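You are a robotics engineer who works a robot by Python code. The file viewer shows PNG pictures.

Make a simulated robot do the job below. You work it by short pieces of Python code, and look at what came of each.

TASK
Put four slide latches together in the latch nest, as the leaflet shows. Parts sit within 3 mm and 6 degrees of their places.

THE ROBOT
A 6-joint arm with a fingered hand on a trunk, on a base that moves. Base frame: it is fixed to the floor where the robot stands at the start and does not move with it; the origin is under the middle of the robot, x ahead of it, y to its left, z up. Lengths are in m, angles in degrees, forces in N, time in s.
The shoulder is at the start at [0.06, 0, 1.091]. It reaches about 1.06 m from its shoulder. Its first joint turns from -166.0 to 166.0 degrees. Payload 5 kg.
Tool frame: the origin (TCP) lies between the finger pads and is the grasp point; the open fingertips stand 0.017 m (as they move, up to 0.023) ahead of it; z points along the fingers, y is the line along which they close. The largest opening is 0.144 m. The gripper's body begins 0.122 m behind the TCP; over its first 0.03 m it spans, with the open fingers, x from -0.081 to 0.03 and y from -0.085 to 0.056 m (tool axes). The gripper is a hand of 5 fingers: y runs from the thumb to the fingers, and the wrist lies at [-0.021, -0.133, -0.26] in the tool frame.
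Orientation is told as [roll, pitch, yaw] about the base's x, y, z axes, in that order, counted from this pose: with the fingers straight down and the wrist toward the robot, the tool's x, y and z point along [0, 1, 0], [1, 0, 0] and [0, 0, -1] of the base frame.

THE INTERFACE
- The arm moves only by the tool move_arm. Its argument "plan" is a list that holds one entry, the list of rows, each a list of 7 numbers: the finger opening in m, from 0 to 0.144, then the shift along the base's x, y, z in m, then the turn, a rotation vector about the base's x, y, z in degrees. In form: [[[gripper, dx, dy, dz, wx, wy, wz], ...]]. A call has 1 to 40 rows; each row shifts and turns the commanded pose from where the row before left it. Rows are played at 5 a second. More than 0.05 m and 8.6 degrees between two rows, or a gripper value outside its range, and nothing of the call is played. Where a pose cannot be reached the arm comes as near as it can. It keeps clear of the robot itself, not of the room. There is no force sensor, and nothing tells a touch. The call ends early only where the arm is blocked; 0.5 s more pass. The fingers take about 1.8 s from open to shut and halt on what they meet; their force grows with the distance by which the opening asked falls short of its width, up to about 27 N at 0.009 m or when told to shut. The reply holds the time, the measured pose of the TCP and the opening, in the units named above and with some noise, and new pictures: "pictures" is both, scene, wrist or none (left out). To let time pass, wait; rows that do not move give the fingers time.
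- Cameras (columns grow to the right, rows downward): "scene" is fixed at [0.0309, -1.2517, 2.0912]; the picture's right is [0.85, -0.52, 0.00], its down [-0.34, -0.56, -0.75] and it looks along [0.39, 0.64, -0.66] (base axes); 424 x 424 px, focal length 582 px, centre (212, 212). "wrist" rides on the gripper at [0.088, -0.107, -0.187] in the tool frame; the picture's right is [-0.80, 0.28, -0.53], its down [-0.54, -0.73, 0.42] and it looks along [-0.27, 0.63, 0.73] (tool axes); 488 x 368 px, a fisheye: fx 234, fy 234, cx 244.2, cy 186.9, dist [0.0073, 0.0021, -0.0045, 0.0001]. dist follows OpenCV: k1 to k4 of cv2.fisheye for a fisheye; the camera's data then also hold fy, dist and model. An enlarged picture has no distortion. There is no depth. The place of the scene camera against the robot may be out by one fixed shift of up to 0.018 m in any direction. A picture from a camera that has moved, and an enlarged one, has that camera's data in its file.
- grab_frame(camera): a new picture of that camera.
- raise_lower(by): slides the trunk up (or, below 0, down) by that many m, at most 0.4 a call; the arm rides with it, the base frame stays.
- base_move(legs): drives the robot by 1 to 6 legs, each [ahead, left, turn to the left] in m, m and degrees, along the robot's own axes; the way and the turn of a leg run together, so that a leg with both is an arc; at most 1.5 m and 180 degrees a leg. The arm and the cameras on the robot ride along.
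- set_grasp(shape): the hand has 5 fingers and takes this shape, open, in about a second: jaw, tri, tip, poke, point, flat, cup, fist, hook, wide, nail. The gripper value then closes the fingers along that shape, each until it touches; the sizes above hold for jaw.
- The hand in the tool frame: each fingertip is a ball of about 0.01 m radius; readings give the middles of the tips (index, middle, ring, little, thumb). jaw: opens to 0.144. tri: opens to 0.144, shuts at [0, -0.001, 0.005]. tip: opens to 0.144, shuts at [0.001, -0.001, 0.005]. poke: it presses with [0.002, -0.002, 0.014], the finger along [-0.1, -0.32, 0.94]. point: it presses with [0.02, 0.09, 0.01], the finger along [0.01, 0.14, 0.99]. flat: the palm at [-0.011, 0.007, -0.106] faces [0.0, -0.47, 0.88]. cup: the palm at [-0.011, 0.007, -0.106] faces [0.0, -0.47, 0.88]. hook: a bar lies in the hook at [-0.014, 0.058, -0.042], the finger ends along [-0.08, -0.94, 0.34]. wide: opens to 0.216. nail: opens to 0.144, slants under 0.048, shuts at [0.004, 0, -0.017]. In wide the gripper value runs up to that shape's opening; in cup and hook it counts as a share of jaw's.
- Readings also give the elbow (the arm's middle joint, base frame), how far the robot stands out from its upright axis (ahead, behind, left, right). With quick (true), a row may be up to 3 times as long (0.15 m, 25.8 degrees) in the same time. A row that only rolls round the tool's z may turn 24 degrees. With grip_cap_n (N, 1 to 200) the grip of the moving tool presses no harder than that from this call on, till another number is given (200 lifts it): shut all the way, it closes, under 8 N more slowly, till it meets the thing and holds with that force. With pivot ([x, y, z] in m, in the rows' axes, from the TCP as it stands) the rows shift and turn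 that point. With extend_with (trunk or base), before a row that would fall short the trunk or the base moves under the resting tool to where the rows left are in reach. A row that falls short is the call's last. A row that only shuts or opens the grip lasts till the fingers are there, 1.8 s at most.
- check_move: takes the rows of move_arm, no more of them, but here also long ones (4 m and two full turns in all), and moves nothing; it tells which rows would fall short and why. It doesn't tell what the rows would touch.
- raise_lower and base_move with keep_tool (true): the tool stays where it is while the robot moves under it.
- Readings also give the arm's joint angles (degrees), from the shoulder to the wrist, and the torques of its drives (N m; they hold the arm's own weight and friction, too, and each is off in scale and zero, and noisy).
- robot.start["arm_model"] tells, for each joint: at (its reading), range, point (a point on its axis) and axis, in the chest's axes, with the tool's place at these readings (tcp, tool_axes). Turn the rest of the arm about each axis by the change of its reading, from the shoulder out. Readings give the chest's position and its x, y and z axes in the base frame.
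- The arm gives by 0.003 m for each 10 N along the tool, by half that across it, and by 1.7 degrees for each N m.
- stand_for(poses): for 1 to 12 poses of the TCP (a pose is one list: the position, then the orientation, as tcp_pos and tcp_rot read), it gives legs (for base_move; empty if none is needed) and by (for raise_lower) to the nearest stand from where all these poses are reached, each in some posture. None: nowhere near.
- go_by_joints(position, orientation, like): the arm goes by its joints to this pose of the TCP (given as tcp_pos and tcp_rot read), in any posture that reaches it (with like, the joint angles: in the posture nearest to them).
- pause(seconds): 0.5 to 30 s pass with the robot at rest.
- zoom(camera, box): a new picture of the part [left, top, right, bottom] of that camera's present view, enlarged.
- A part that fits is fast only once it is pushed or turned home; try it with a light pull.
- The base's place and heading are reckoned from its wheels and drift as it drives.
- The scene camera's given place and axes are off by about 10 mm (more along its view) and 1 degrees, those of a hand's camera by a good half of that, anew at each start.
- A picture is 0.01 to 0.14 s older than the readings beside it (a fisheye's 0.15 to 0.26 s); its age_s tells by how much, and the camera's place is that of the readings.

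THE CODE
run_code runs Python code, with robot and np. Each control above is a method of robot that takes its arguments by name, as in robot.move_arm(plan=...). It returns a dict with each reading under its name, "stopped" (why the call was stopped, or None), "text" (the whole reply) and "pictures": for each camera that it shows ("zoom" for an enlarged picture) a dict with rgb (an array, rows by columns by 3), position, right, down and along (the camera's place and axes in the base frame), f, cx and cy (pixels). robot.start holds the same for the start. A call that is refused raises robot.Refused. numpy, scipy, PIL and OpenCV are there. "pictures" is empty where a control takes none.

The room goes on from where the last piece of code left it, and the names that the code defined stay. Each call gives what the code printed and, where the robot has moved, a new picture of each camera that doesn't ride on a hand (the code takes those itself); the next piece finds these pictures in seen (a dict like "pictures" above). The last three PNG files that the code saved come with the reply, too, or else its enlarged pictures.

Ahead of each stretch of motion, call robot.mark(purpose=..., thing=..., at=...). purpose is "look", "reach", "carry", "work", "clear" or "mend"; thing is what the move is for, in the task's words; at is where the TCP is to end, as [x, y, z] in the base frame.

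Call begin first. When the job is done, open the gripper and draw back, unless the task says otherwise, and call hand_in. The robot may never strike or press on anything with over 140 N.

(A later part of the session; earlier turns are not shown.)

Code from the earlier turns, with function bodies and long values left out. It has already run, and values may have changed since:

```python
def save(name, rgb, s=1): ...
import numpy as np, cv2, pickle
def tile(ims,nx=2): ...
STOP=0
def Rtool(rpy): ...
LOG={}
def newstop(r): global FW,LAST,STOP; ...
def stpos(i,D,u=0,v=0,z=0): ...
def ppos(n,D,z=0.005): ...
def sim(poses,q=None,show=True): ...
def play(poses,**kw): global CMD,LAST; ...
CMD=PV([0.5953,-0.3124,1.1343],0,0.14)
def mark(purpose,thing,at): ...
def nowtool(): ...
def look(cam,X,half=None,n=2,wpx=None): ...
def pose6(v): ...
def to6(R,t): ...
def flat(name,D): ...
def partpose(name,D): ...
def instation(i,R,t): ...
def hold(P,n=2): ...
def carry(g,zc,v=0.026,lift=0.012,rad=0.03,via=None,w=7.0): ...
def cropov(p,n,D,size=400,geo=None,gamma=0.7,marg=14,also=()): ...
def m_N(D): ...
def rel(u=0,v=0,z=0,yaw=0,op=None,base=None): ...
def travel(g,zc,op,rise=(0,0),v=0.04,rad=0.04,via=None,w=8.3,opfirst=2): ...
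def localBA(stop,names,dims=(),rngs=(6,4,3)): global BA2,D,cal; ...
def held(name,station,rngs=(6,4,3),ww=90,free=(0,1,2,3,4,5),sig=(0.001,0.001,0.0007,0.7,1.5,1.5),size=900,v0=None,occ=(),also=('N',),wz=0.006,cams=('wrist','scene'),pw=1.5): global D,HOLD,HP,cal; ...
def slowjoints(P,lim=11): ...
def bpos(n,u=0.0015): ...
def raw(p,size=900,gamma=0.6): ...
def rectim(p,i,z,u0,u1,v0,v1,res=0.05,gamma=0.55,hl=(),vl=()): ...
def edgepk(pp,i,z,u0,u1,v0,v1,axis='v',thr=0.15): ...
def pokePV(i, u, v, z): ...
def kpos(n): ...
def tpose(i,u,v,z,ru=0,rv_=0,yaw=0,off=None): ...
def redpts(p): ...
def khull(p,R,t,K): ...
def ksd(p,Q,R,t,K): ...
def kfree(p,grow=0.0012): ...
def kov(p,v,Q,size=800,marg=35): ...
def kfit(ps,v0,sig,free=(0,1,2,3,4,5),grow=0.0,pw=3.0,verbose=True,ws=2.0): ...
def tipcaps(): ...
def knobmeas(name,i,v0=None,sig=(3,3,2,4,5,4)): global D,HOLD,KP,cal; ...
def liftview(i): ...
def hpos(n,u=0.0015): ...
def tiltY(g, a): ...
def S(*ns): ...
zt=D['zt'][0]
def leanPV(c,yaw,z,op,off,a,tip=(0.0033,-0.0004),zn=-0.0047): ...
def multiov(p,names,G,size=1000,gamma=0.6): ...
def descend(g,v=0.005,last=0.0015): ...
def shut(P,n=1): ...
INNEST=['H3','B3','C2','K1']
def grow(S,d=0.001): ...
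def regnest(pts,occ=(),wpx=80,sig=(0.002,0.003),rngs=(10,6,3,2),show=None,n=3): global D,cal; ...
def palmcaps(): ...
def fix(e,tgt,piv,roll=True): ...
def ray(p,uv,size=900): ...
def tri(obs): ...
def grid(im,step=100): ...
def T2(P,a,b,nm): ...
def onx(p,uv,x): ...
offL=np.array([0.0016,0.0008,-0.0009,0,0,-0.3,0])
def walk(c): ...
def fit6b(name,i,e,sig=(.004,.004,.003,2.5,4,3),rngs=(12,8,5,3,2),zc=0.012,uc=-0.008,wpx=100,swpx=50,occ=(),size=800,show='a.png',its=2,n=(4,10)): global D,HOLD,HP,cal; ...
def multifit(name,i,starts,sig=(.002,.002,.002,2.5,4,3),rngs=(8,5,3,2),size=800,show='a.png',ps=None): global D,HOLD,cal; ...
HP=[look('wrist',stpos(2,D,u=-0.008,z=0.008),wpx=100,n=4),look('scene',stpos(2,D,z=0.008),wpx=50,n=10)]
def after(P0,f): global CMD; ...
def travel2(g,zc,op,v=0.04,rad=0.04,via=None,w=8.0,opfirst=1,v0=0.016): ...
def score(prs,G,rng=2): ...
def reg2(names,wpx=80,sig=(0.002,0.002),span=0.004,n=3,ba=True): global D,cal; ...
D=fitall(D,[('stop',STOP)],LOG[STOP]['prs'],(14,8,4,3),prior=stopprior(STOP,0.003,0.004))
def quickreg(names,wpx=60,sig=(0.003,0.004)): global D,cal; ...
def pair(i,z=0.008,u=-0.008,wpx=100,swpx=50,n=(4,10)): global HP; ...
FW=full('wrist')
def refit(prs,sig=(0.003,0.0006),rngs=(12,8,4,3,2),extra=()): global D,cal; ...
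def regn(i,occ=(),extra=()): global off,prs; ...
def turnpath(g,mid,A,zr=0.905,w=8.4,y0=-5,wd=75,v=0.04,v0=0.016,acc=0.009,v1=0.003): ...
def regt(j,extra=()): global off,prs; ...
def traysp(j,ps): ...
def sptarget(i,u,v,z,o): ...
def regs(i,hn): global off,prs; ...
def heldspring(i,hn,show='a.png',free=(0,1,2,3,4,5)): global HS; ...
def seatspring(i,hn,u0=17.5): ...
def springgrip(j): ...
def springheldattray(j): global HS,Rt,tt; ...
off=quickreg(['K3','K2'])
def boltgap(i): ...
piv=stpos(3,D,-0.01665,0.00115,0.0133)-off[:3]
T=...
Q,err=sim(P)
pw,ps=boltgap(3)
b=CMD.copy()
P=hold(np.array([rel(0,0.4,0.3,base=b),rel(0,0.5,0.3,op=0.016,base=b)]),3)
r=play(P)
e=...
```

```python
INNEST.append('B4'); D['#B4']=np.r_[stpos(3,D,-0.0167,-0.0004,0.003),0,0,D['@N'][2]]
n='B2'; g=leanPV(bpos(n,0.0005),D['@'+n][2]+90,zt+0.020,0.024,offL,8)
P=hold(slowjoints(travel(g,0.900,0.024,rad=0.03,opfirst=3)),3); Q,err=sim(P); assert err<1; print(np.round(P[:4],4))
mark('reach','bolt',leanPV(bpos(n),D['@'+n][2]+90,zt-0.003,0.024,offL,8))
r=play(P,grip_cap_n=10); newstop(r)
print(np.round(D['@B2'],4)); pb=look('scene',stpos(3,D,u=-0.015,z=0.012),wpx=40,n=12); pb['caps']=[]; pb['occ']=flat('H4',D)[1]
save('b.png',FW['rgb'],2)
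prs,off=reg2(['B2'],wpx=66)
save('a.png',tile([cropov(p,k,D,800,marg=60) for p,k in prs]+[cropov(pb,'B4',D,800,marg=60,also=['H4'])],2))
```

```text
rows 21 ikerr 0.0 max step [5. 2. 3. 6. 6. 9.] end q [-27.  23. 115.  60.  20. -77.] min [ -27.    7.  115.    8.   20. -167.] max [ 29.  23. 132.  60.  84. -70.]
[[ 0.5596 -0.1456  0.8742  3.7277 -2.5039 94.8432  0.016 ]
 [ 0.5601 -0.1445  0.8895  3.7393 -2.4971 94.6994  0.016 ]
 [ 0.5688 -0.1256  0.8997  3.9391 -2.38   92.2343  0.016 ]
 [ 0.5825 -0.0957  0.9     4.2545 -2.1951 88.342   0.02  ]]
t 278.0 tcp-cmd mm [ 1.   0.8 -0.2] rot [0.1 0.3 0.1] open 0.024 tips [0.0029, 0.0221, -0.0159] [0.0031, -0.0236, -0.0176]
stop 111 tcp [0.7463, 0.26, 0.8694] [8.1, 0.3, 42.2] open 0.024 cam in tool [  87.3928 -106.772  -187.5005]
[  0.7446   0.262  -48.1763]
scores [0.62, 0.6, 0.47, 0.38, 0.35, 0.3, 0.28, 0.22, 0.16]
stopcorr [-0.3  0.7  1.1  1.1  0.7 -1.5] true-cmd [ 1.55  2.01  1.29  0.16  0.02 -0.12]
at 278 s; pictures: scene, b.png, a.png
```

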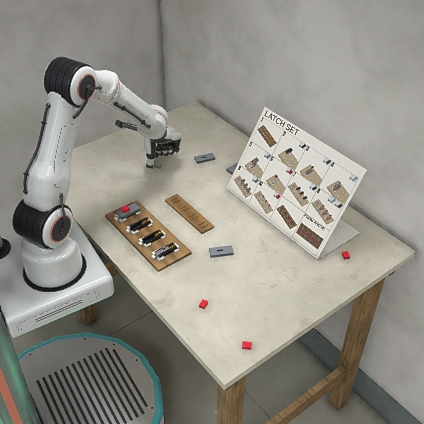

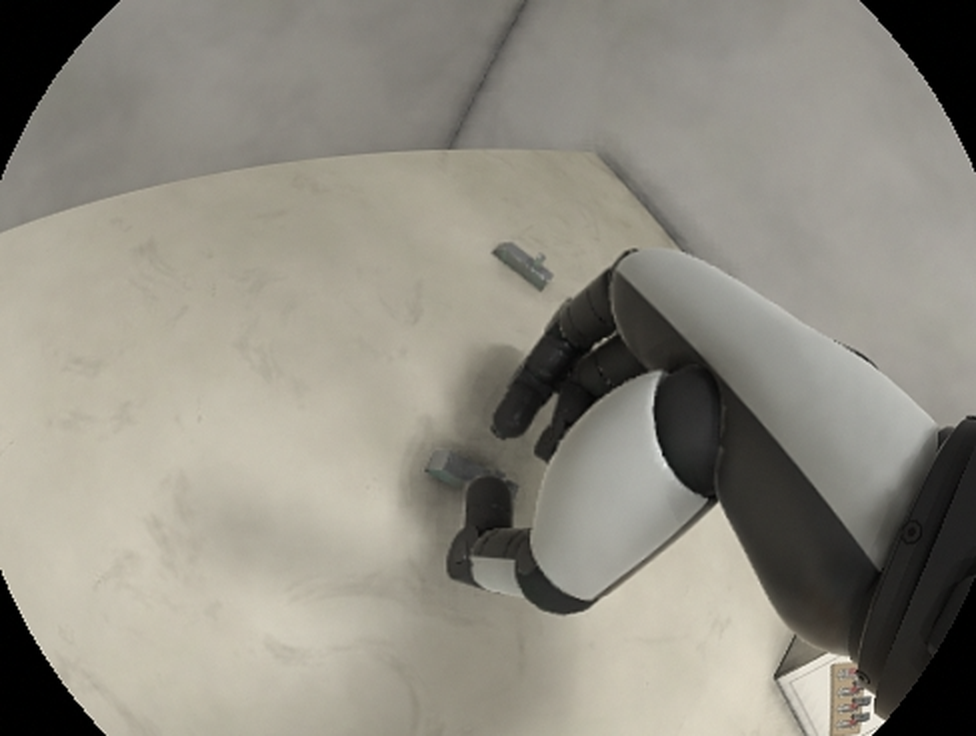

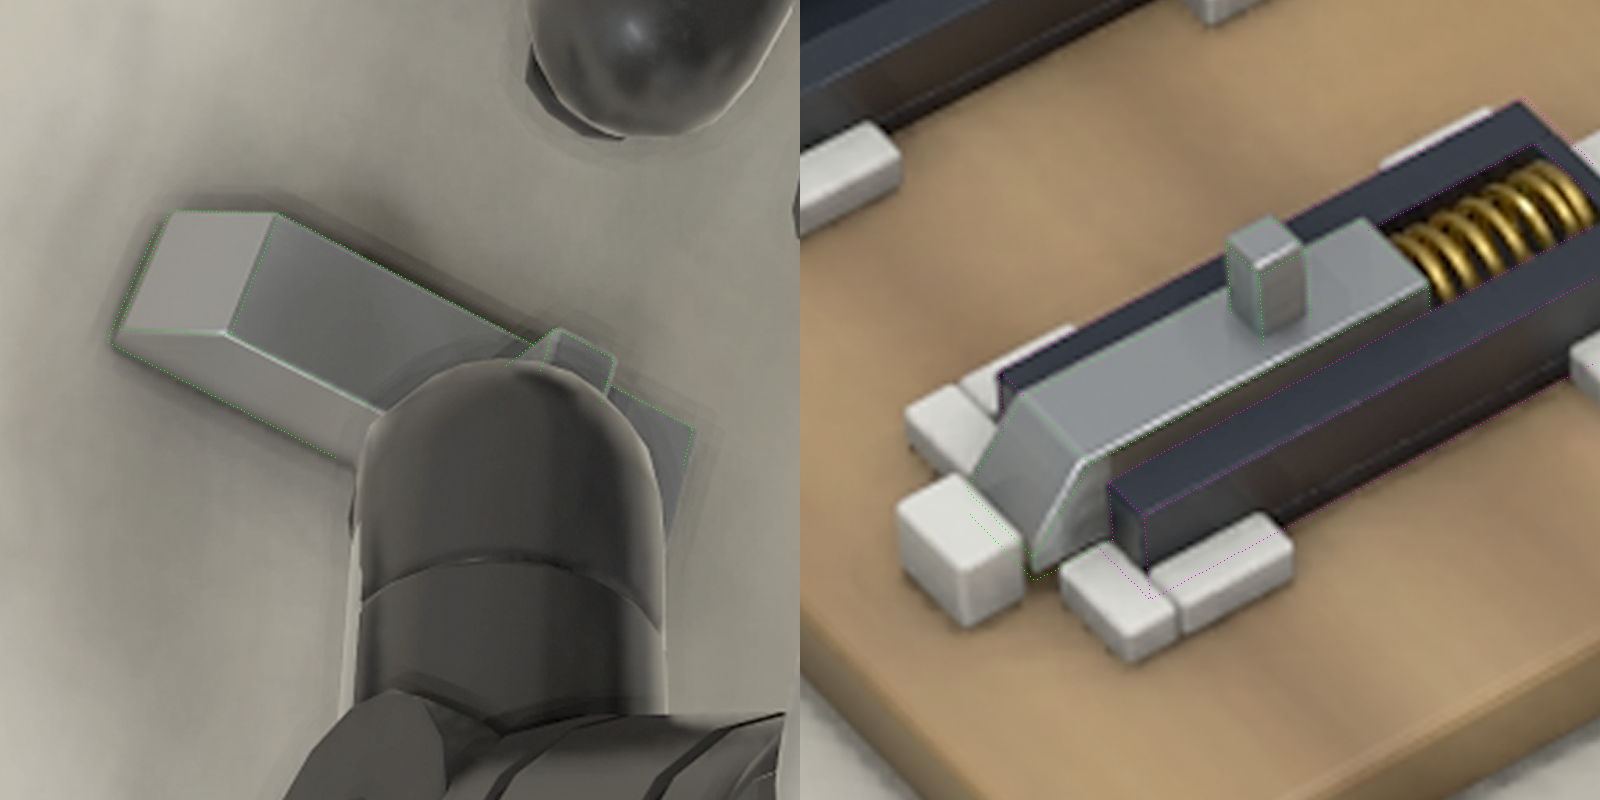

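```python
p1=look('wrist',ppos('B1',D),wpx=50,n=3); LOG[STOP]['prs']=prs+[(p1,'B1')]
off=refit(LOG[STOP]['prs'],sig=(0.001,0.001),rngs=(14,8,5,3,2))
ps=look('scene',ppos('B2',D),wpx=40,n=10); ps['occ']=[]
off=localBA(STOP,['B2','B1']); print(np.round(D['@B2'],4),np.round(D['@B1'],4))
save('a.png',tile([cropov(p,k,D,600,marg=60) for p,k in LOG[STOP]['prs']]+[cropov(ps,'B2',D,600,marg=60)],3))
```

```text
score 0.56 stopcorr [ 0.7  1.6  0.3 -2.2  3.2  0.8] true-cmd [1.98 2.48 0.15 0.11 0.25 0.01]
B2/w:195/220:0.31 B1/w:235/269:0.48
stopcorr [-0.1  2.6  0.  -6.6 -0.5  0.6] true-cmd [ 1.93  2.53  0.17 -0.22  0.27 -0.  ]
[  0.7446   0.262  -48.0649] [  0.8622   0.3951 -58.9288]
at 278 s; pictures: a.png
```

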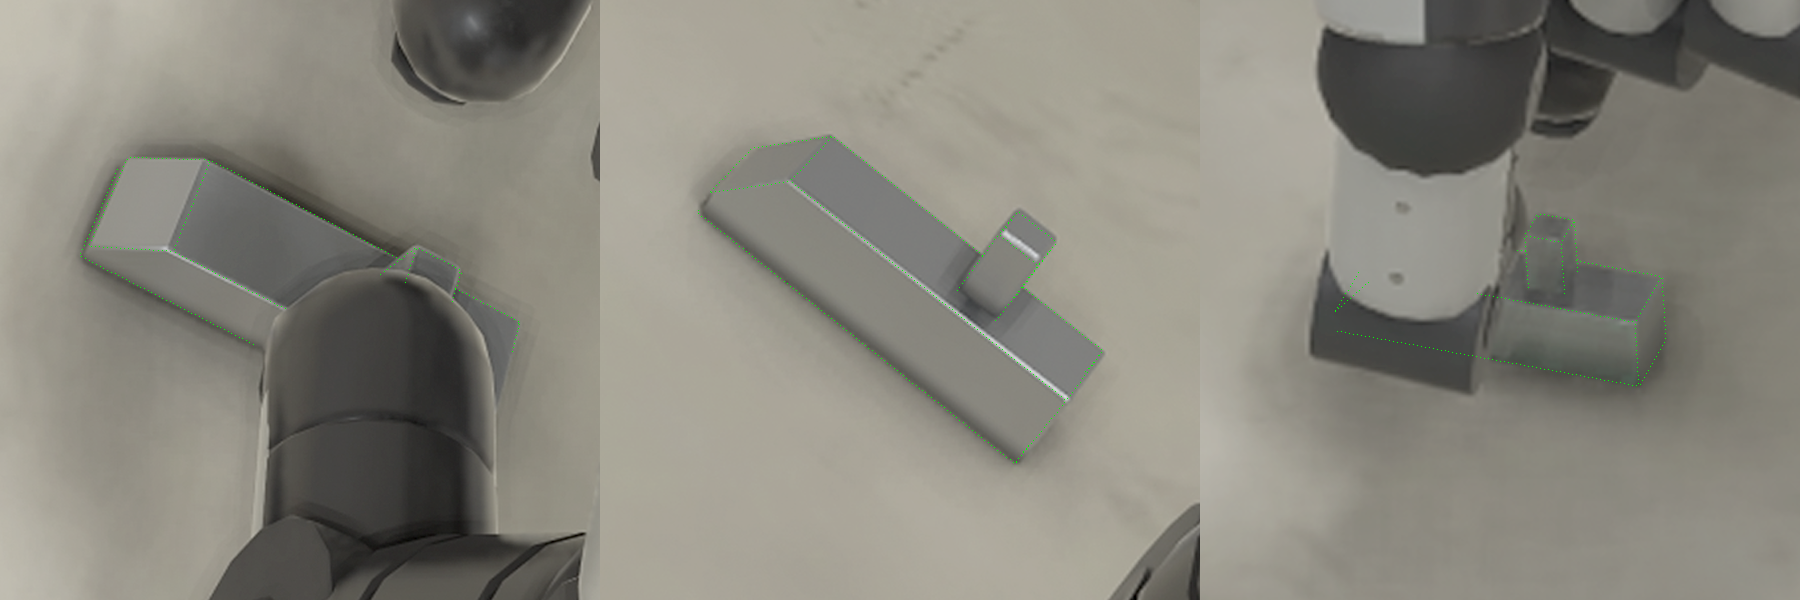

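```python
o=off.copy(); o[:3]=[0.0018,0.002,-0.0003]
g=leanPV(bpos('B2',-0.0002),D['@B2'][2]+90,zt-0.0026,0.024,o,8); print(np.round((g-CMD)*[1000,1000,1000,1,1,1,1],1))
P=shut(hold(descend(g,v=0.007),1),3); sim(P)
r=play(P,grip_cap_n=10); newstop(r)
off=quickreg(['B1'],wpx=50,sig=(0.0005,0.0005))
D['#B2']=np.r_[ppos('B2',D,0),0,0,D['@B2'][2]]
Rt,tt=nowtool(); Rp,tp=partpose('B2',D); HOLD=(Rt.T@Rp,Rt.T@(tp-tt)); print('in tool',np.round(HOLD[1]*1000,1))
held('B2',None,ww=76,also=(),rngs=(16,10,6,4,3,2),sig=(0.002,0.002,0.0005,2,1.5,2.5),wz=0.009)
print('in tool',np.round(HOLD[1]*1000,1),np.round(to6(Rtool([0,0,90])@HOLD[0],HOLD[1])[3:],2))
```

```text
[ -0.7  -0.7 -23.2  -0.   -0.   -0.2   0. ]
rows 9 ikerr 0.0 max step [0. 1. 0. 3. 1. 3.] end q [-27.  25. 115.  70.  18. -86.] min [-27.  23. 115.  59.  18. -86.] max [-27.  25. 115.  70.  20. -76.]
t 281.4 tcp-cmd mm [ 2.6  0.2 -1.4] rot [ 0.1  0.3 -0.2] open 0.0064 tips [0.0051, 0.0114, -0.0157] [0.0028, -0.0163, -0.0182]
stop 112 tcp [0.7473, 0.2587, 0.845] [8.1, 0.3, 41.7] open 0.0064 cam in tool [  87.2835 -107.1927 -189.231 ]
B1/w:256/290:0.44
stopcorr [ 1.3  1.3 -2.7  1.1 -1.6  0.5] true-cmd [ 4.76  1.49 -1.94  0.11  0.04 -0.31]
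in tool [ 5.4 -2.3 -3.9]
B2/w:265/273:0.43 B2/s:17/23:0.51
change [ 0.23  0.4  -0.63 -0.37 -1.37  0.29]
in tool [ 5.4 -1.8 -3.3] [-0.41 -9.48  0.58]
at 281 s; pictures: scene, b.png
```

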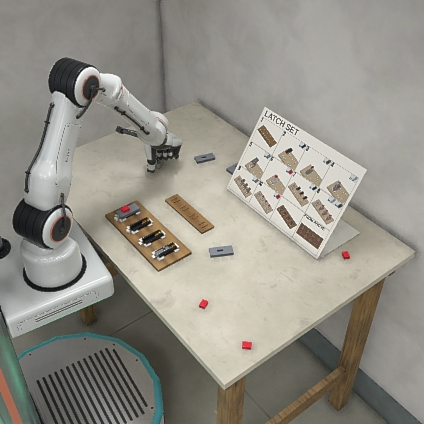

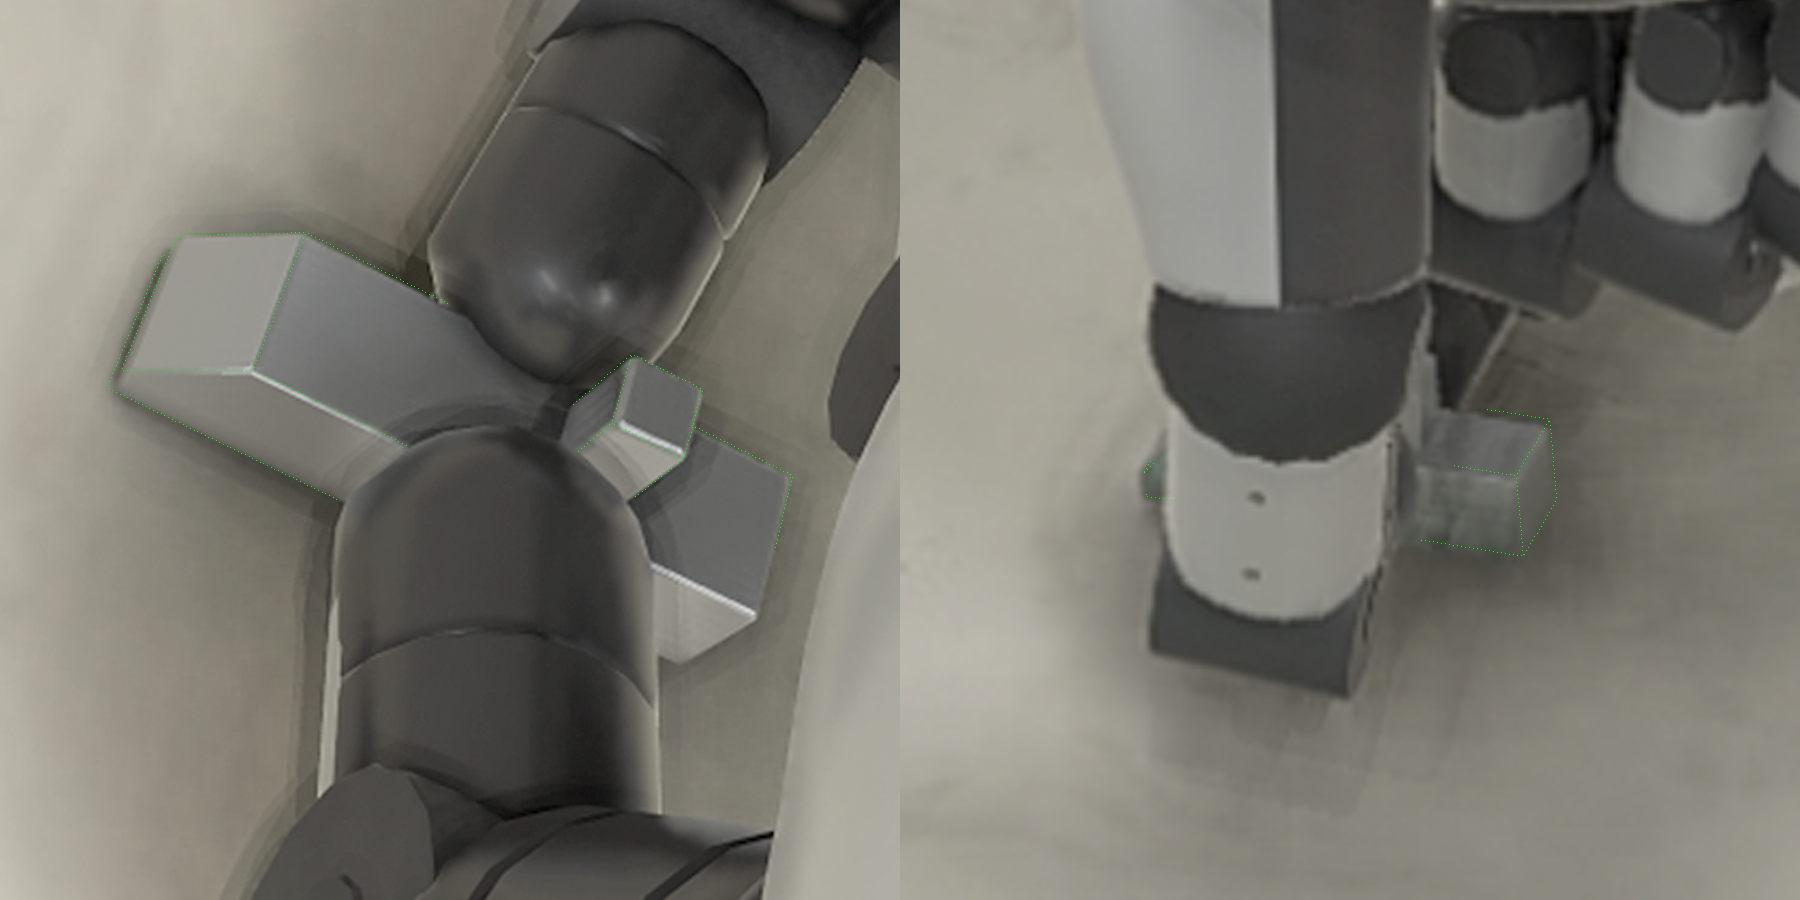

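```python
def sethold(t,ang):
    global HOLD
    HOLD=(Rtool([0,0,90]).T@pose6(np.r_[0,0,0,ang])[0],np.array(t)/1000)
sethold([5.3,-1.8,-3.5],[-0.5,-8.6,0.6])
offN2=np.array([0.0016,0.0013,-0.0002,0,0,-0.35,0])
g=tpose(2,-16.7,0.8,14.2,2.5,off=offN2); print(np.round(g,4))
P=hold(carry(g,0.885,rad=0.022,v=0.028),4); P[:,6]=0; Q,err=sim(P); assert err<1
mark('carry','bolt',tpose(2,-16.7,0.2,10.5,off=offN2))
r=play(P); newstop(r)
Rt,tt=nowtool(); D['#B2']=to6(Rt@HOLD[0],tt+Rt@HOLD[1])
regn(2,['B2']); Rt,tt=nowtool(); e=instation(2,Rt@HOLD[0],tt+Rt@HOLD[1]); print('by the hand',np.round(e,2))
def boltmeas(name,i,e):
    pair(i,z=0.018,u=-0.017,wpx=76,swpx=40,n=(4,12))
    e=multifit(name,i,[e+np.array([du,dv,dz,0,0,0]) for du,dv,dz in ((0,0,0),(-0.5,-0.7,1.2),(0.5,0.7,-1.2))],sig=(.002,.002,.002,1.5,1.5,1.5),rngs=(8,5,3,2),show=None)
    pw,ps=boltgap(i); print('rear',edgepk(pw,i,11.8,6.5,7.6,-9,-2,thr=0.2)); return e
e=boltmeas('B2',2,e)
```

```text
[ 0.5523 -0.074   0.8707  8.6325 -2.9082 95.7427  0.    ]
rows 25 ikerr 0.0 max step [3. 2. 3. 6. 5. 9.] end q [  19.   13.  131.   13.   79. -158.] min [ -27.   10.  115.   13.   18. -158.] max [ 19.  25. 132.  68.  80. -75.]
t 287.3 tcp-cmd mm [1.  2.  0.9] rot [ 0.2  0.2 -0.3] open 0.0063 tips [0.0051, 0.0114, -0.0157] [0.0028, -0.0163, -0.0182]
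stop 113 tcp [0.5533, -0.072, 0.8716] [8.8, -2.7, 95.4] open 0.0063 cam in tool [  86.6697 -108.6465 -186.9796]
score 0.65 stopcorr [-0.   0.4  0.9 -1.8  1.9  2. ] true-cmd [ 1.72  1.14  1.28  0.22  0.1  -0.37]
by the hand [-16.58   0.63  15.7    2.41   0.22  -0.01]
1.04 [-15.22   1.46  13.62   2.71  -4.52   0.36]
1.03 [-15.2    1.5   13.54   2.6   -4.47   0.39]
1.03 [-15.21   1.48  13.58   2.67  -4.49   0.38]
in tool [ 3.6 -1.1 -1.6]
wrist [-0.186 -0.568] [-0.393 -0.568] front [(-4.2, 1.22), (-6.4, 0.86)] rear [(-2.5, 0.18), (-5.95, 0.05), (-7.65, 0.05)] nose [(-41.75, 1.0), (-39.05, 1.43)]
scene [-0.51  -0.909] [-0.543 -0.909] front [(-4.1, 0.41), (-6.3, 0.23)] rear [(-1.2, 0.02), (-1.85, 0.02), (-2.7, 0.02), (-4.1, 0.04), (-6.1, 0.05), (-6.8, 0.04)] nose [(-42.65, 0.9), (-38.8, 0.53)]
rear [(-2.45, 0.91), (-5.15, 0.2), (-7.15, 0.2)]
at 287 s; pictures: scene, a.png
```

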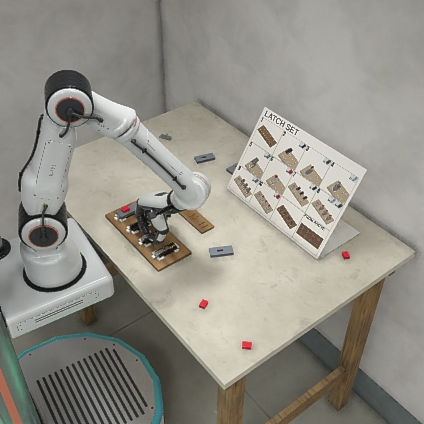

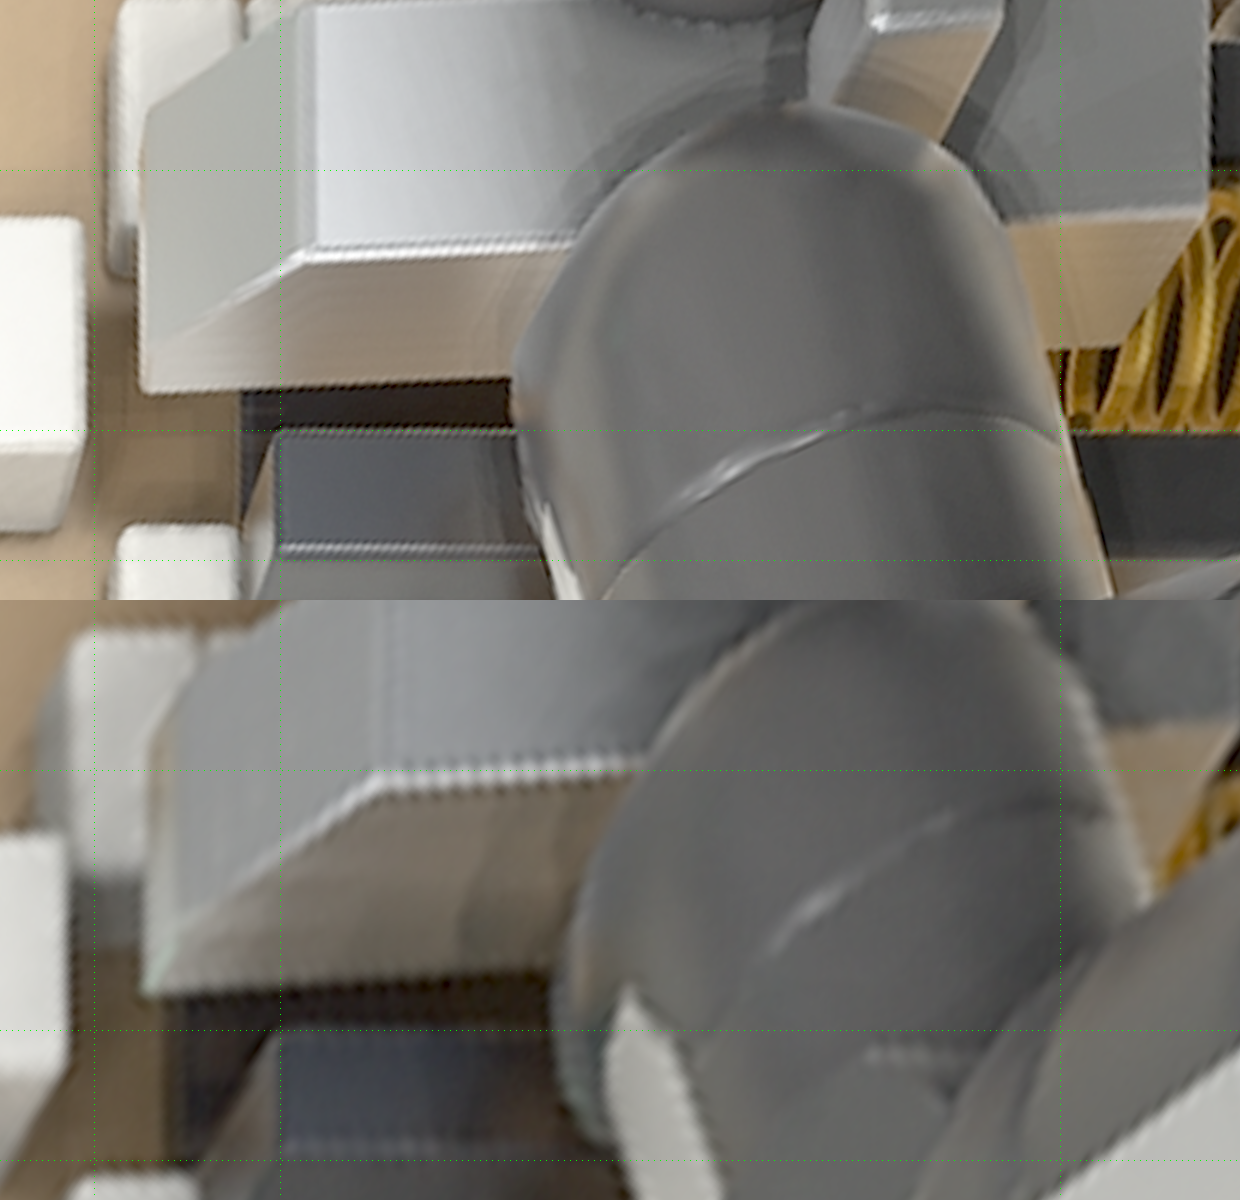

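```python
e=np.array([-15.2,1.55,13.5,2.7,-4.5,0.36]); piv=partpose('B2',D)[1]-off[:3]
T=[(-16.3,1.3,13.9,2.7,-2.6,0.2),(-16.7,1.0,13.6,2.7,-0.8,0),(-16.7,0.8,13.0,2.7,0,0)]
P=hold(np.array([fix(e,t,piv) for t in T]),3); Q,err=sim(P); assert err<1; r=play(P); newstop(r)
Rt,tt=nowtool(); D['#B2']=to6(Rt@HOLD[0],tt+Rt@HOLD[1])
regn(2,['B2']); Rt,tt=nowtool(); e=instation(2,Rt@HOLD[0],tt+Rt@HOLD[1]); print('by the hand',np.round(e,2)); e=boltmeas('B2',2,e)
```

```text
rows 6 ikerr 0.0 max step [0. 1. 1. 1. 1. 1.] end q [  18.   16.  129.   11.   81. -154.] min [  18.   12.  129.   11.   79. -157.] max [  18.   16.  132.   14.   81. -154.]
t 288.6 tcp-cmd mm [1.9 2.4 1.5] rot [0.2 0.1 0. ] open 0.0068 tips [0.0051, 0.0114, -0.0157] [0.0033, -0.0162, -0.0187]
stop 114 tcp [0.5526, -0.0725, 0.8714] [13.3, -2.8, 95.2] open 0.0068 cam in tool [  86.5412 -108.8113 -187.3737]
score 0.52 stopcorr [-0.4  0.8  0.2 -2.2 -0.   1.8] true-cmd [ 2.48  1.45  1.22  0.23  0.06 -0.03]
by the hand [-15.92   0.91  13.06   2.78  -0.02   0.22]
1.16 [-14.96   1.18  12.95   2.91  -4.74   0.4 ]
1.16 [-14.96   1.21  12.9    2.84  -4.69   0.42]
1.16 [-14.96   1.2   12.91   2.8   -4.7    0.41]
in tool [ 2.7 -0.8 -1.7]
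wrist [-0.108 -0.562] [-0.312 -0.562] front [(-4.2, 0.21), (-4.95, 0.91), (-6.4, 0.63)] rear [(-3.2, 0.71), (-6.4, 0.19), (-6.75, 0.15)] nose [(-41.55, 0.71), (-38.9, 1.11)]
scene [-0.51  -0.909] [-0.543 -0.909] front [(-5.1, 0.42), (-6.2, 0.27)] rear [(-7.15, 0.02), (-8.35, 0.11)] nose [(-42.65, 0.87), (-38.8, 0.5)]
rear [(-3.1, 0.61), (-5.4, 0.3), (-6.65, 0.7)]
at 289 s; pictures: scene, a.png
```

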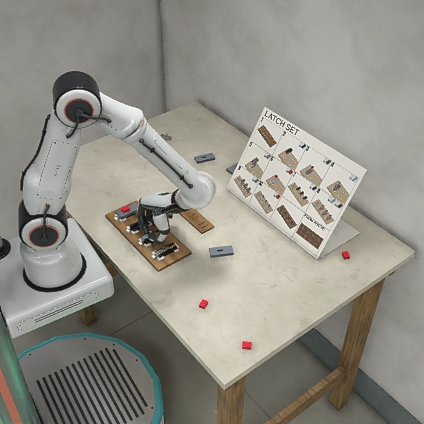

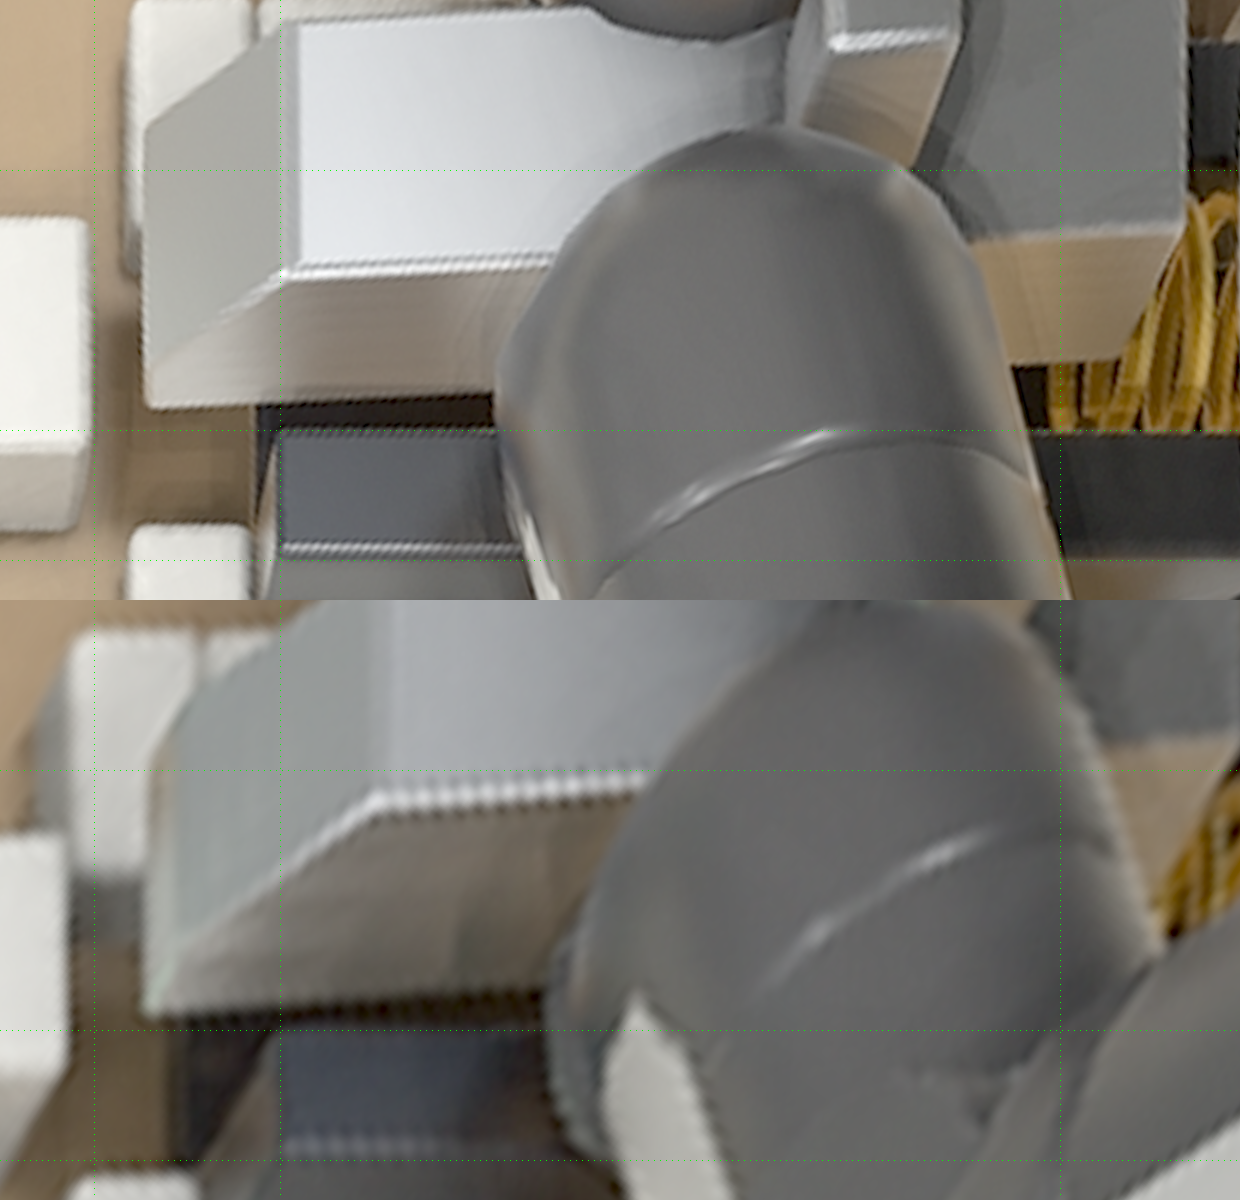

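```python
c=stpos(2,D,u=0.016,z=0.011); pp=[look('wrist',c,wpx=56,n=4),look('scene',c,wpx=26,n=12)]
save('b.png',np.hstack([rectim(p,2,14.8,0,36,-16,16,0.04,hl=(-6.5,6.5),vl=(6.7,8.4,28.4)) for p in pp]))
save('a.png',np.hstack([raw(p,900) for p in pp]))
```

```text
at 289 s; pictures: b.png, a.png
```

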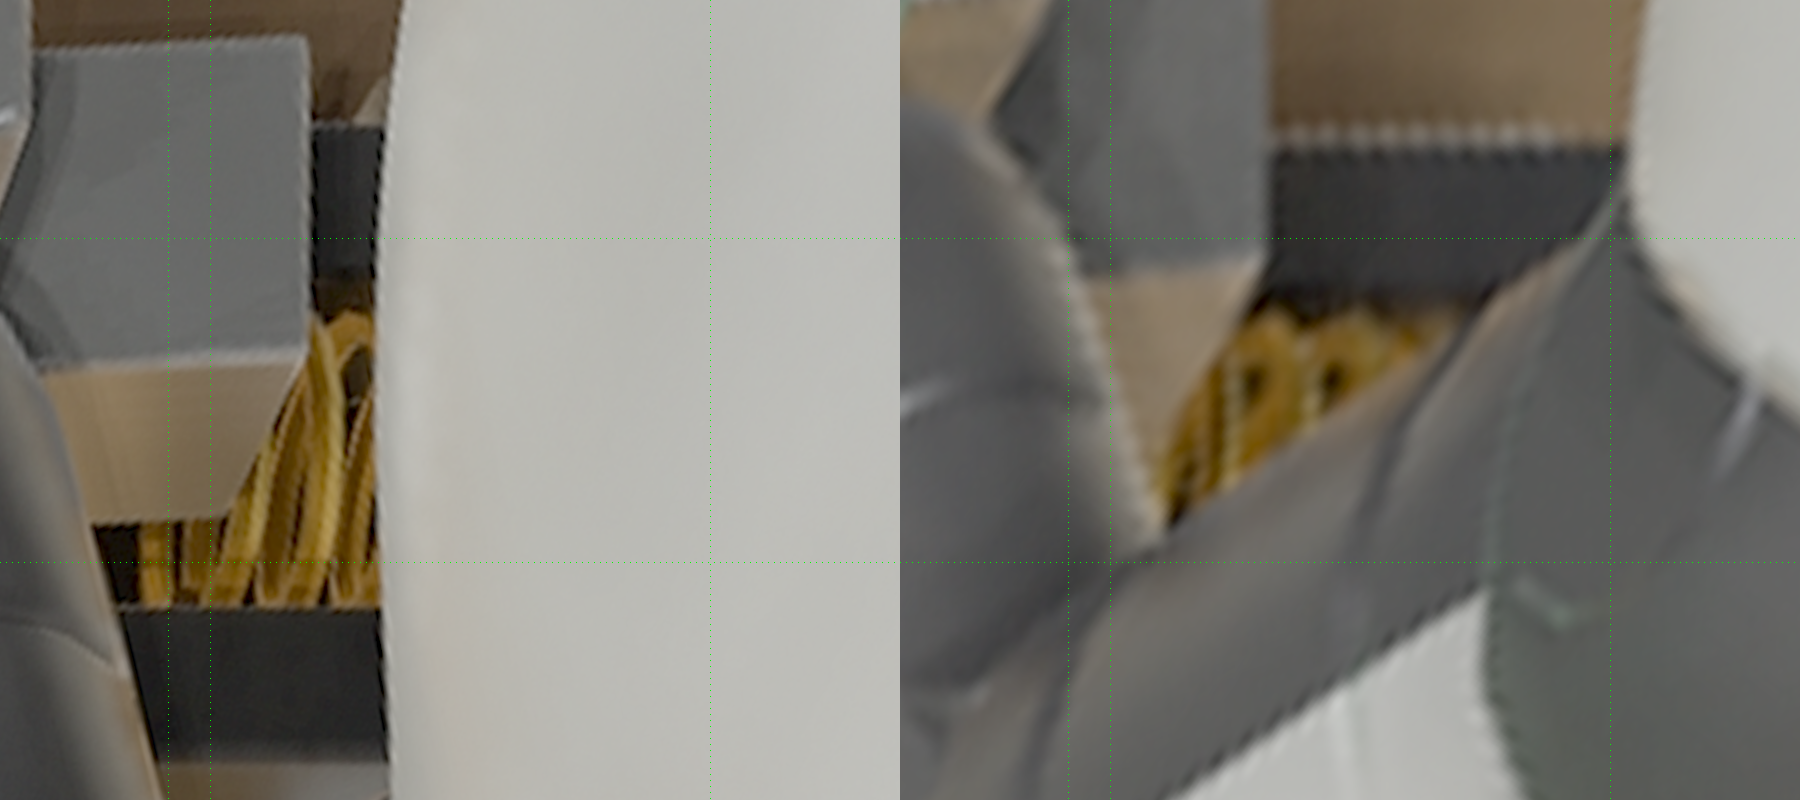

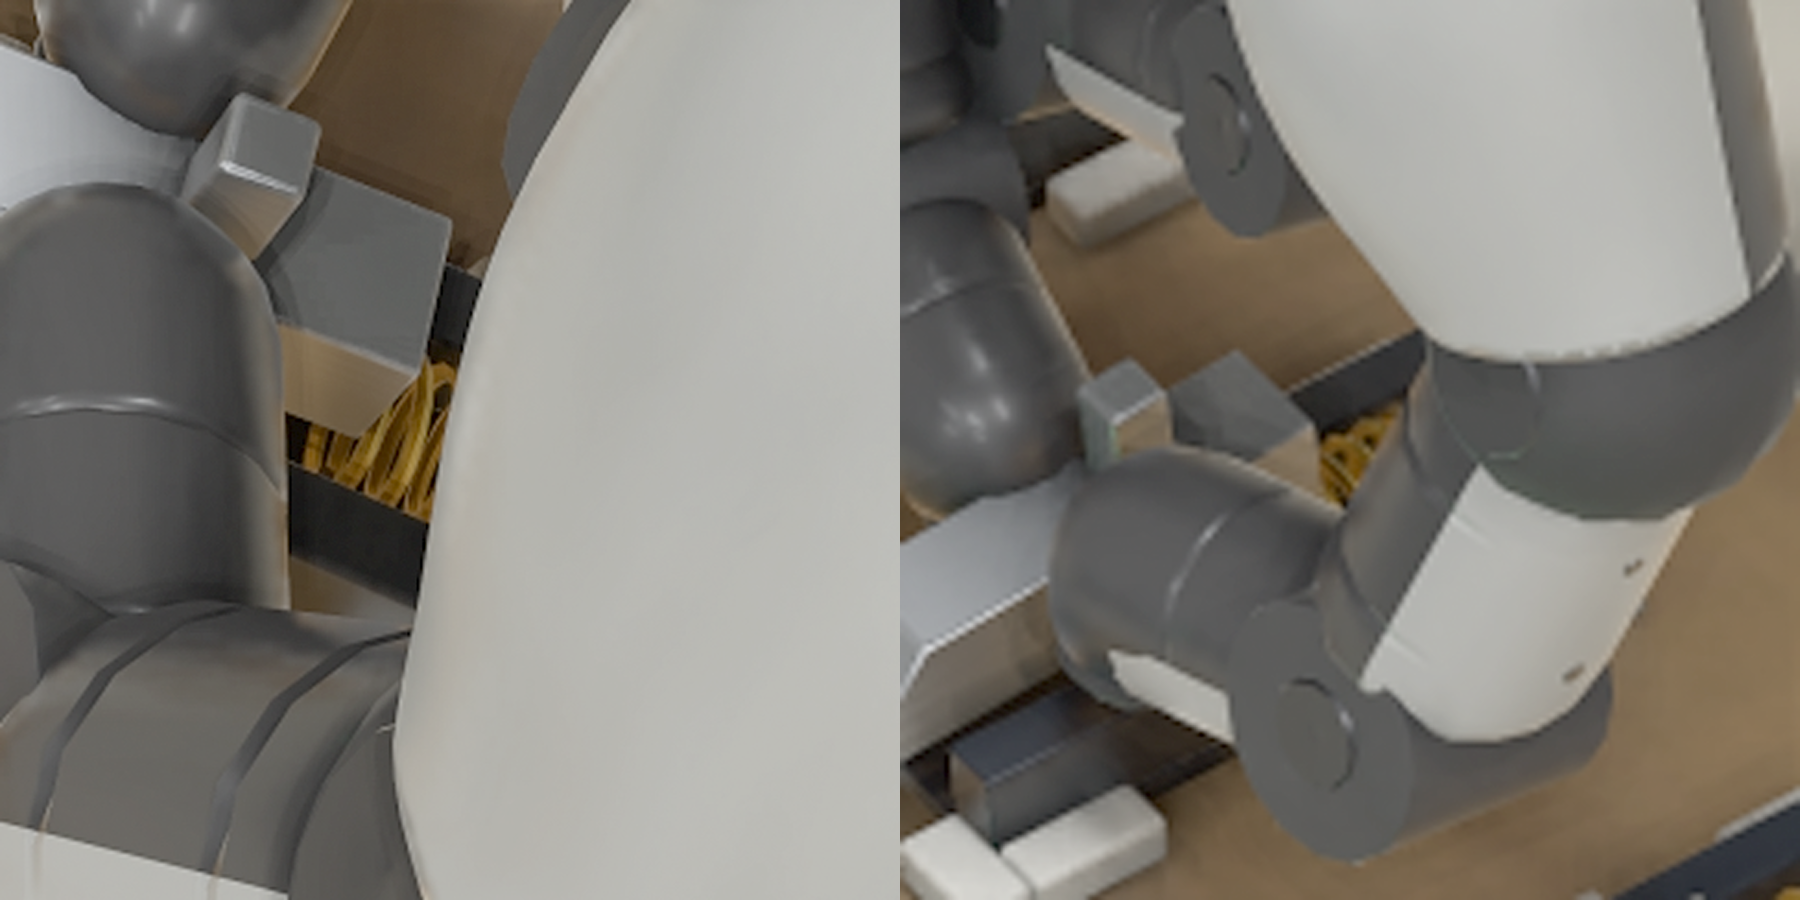

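```python
e=np.array([-14.96,1.15,12.95,2.85,-4.7,0.4]); piv=partpose('B2',D)[1]-off[:3]
T=[(-15.0,1.15,15.0,2.85,-4.7,0.4),(-15.6,1.0,15.6,2.85,-4.2,0.3),(-16.6,0.8,15.3,2.85,-3.0,0.1),(-16.7,0.7,14.2,2.85,-2.3,0),(-16.7,0.7,13.4,2.85,-2.2,0)]
P=hold(np.array([fix(e,t,piv) for t in T]),3); Q,err=sim(P); assert err<1; r=play(P); newstop(r)
Rt,tt=nowtool(); D['#B2']=to6(Rt@HOLD[0],tt+Rt@HOLD[1])
regn(2,['B2']); Rt,tt=nowtool(); e=instation(2,Rt@HOLD[0],tt+Rt@HOLD[1]); print('by the hand',np.round(e,2)); e=boltmeas('B2',2,e)
```

```text
rows 8 ikerr 0.0 max step [1. 1. 1. 1. 1. 1.] end q [  17.   17.  127.    9.   83. -152.] min [  17.   15.  127.    9.   82. -154.] max [  18.   17.  129.   10.   83. -152.]
t 290.3 tcp-cmd mm [ 2.4  1.9 -0.2] rot [-0.  -0.1  0.1] open 0.0067 tips [0.0051, 0.0114, -0.0157] [0.0033, -0.0162, -0.0187]
stop 115 tcp [0.5513, -0.0737, 0.8701] [15.6, -2.9, 94.7] open 0.0067 cam in tool [  87.6999 -107.7892 -188.4747]
score 0.5 stopcorr [-0.5  0.6 -2.1  1.9 -3.9  2.1] true-cmd [ 2.95  2.53 -0.7  -0.3  -0.33  0.02]
by the hand [-16.14   1.74  11.45   3.3   -2.78  -0.03]
1.01 [-15.22   1.    11.98   3.52  -8.49   0.71]
1.01 [-15.22   1.04  11.91   3.52  -8.45   0.73]
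0.99 [-15.22   0.95  11.95   2.88  -8.45   0.59]
in tool [ 1.9 -1.5 -2.5]
wrist [-0.084 -0.568] [-0.289 -0.568] front [(-0.35, 1.06), (-6.65, 0.29)] rear [(-3.1, 0.92), (-6.15, 0.54), (-6.55, 0.27)] nose [(-41.4, 0.67), (-39.35, 0.98)]
scene [-0.51  -0.909] [-0.543 -0.909] front [(-1.65, 0.04), (-3.65, 0.04), (-6.2, 0.12), (-7.1, 0.03)] rear [(-0.85, 0.01), (-1.9, 0.01), (-2.5, 0.01), (-3.2, 0.01), (-3.9, 0.01), (-5.45, 0.02), (-7.7, 0.04), (-8.15, 0.04), (-8.7, 0.04)] nose [(-42.65, 0.93), (-40.3, 0.5)]
rear [(-2.95, 0.58), (-5.1, 0.19), (-6.0, 0.19), (-6.4, 0.48)]
at 290 s; pictures: scene, a.png
```

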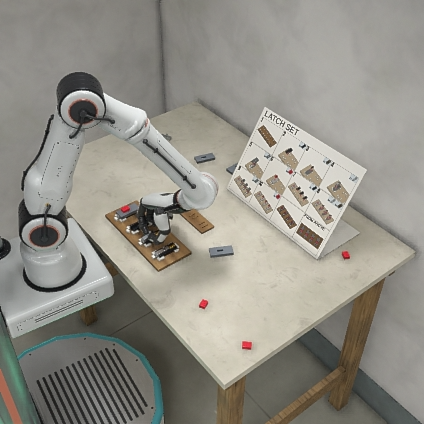

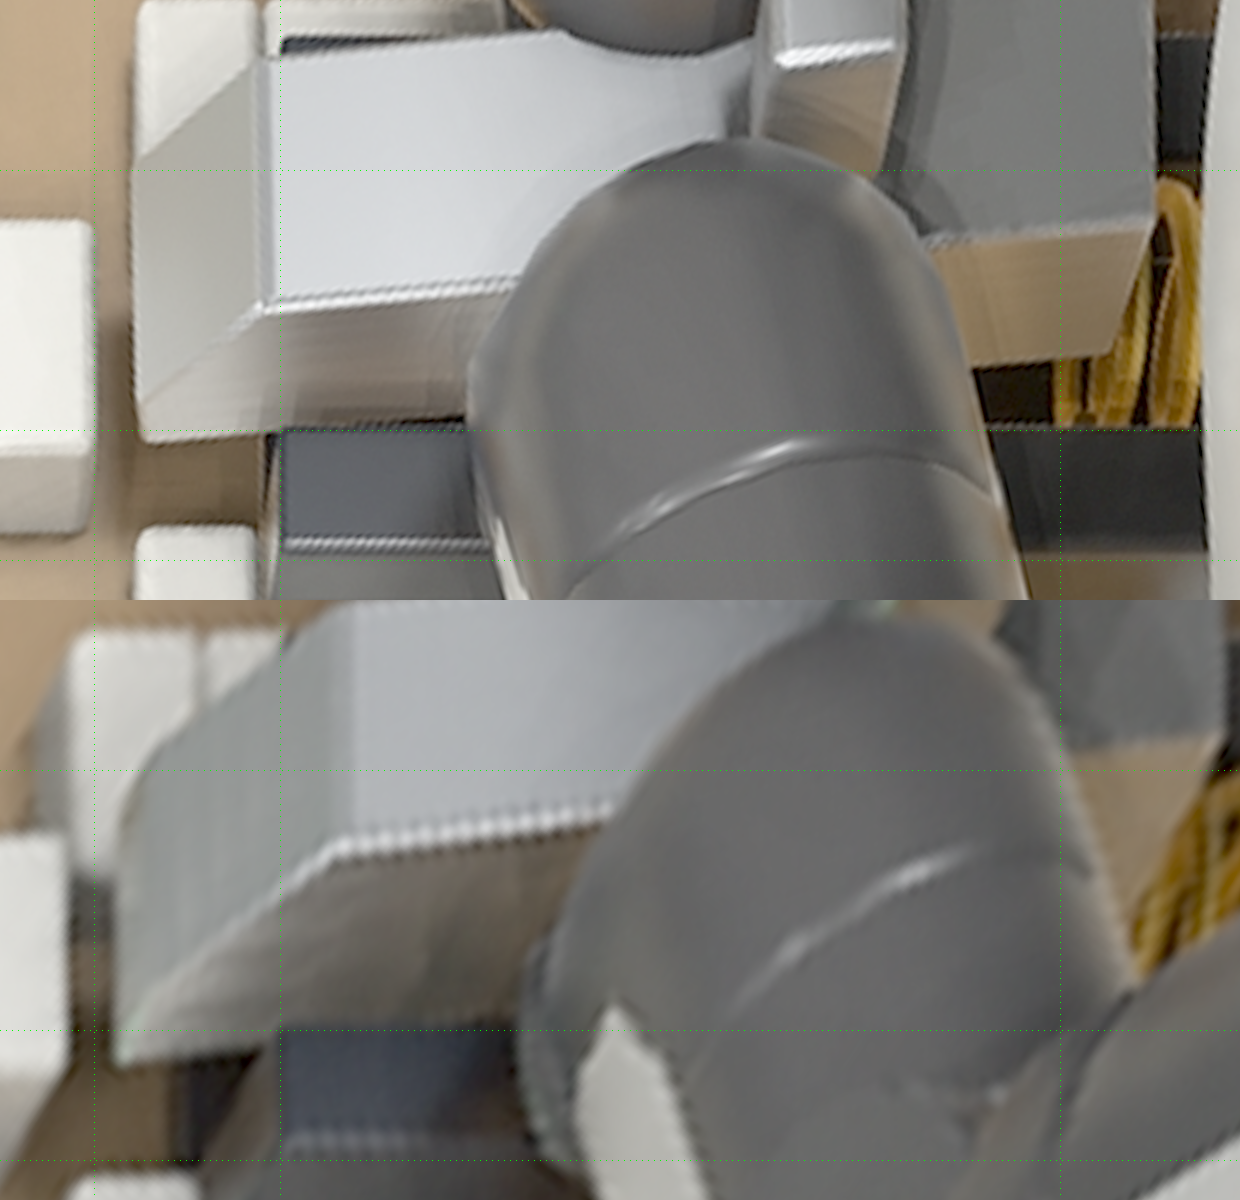

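```python
b=CMD.copy(); P=hold(np.array([rel(0,-0.1,1.6,base=b),rel(-0.9,-0.3,1.9,base=b),rel(-1.7,-0.5,1.7,-0.4,base=b)]),3); r=play(P); newstop(r)
Rt,tt=nowtool(); D['#B2']=to6(Rt@HOLD[0],tt+Rt@HOLD[1])
regn(2,['B2']); Rt,tt=nowtool(); e=instation(2,Rt@HOLD[0],tt+Rt@HOLD[1]); print('by the hand',np.round(e,2)); e=boltmeas('B2',2,e)
```

```text
t 291.6 tcp-cmd mm [ 1.5  2.6 -1.2] rot [-0.  -0.2 -0. ] open 0.0059 tips [0.0051, 0.0114, -0.0157] [0.0033, -0.0166, -0.0184]
stop 116 tcp [0.5488, -0.0736, 0.8708] [15.6, -3.0, 94.2] open 0.0059 cam in tool [  86.7343 -107.2314 -188.6166]
score 0.51 stopcorr [-0.5 -0.3 -1.3  2.7 -3.5  2.5] true-cmd [ 2.93  2.74 -1.18 -0.26 -0.35 -0.08]
by the hand [-16.93   0.72  13.2    3.54  -8.45   0.21]
1.22 [-17.55   0.8   13.09   4.37  -4.53  -0.23]
1.22 [-17.55   0.77  13.13   4.37  -4.55  -0.25]
1.21 [-17.55   0.81  13.07   4.34  -4.52  -0.22]
in tool [ 2.5 -1.4 -2.2]
wrist [-0.097 -0.565] [-0.3   -0.565] front [(-5.0, 0.86), (-6.15, 0.58), (-6.65, 0.24)] rear [(-3.7, 0.71), (-6.1, 0.31), (-6.5, 0.33)] nose [(-42.05, 0.53), (-41.55, 0.58)]
scene [-0.51  -0.909] [-0.543 -0.909] front [(-5.05, 0.45), (-5.95, 0.29)] rear [(-0.5, 0.02), (-0.95, 0.02), (-1.45, 0.02), (-2.1, 0.02), (-3.1, 0.03), (-3.85, 0.02), (-5.6, 0.01), (-7.0, 0.05)] nose [(-42.7, 0.51), (-41.5, 0.73)]
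rear [(-2.25, 0.08), (-3.5, 0.35), (-5.2, 0.16), (-6.1, 0.32), (-6.5, 0.26)]
at 292 s; pictures: scene, a.png
```

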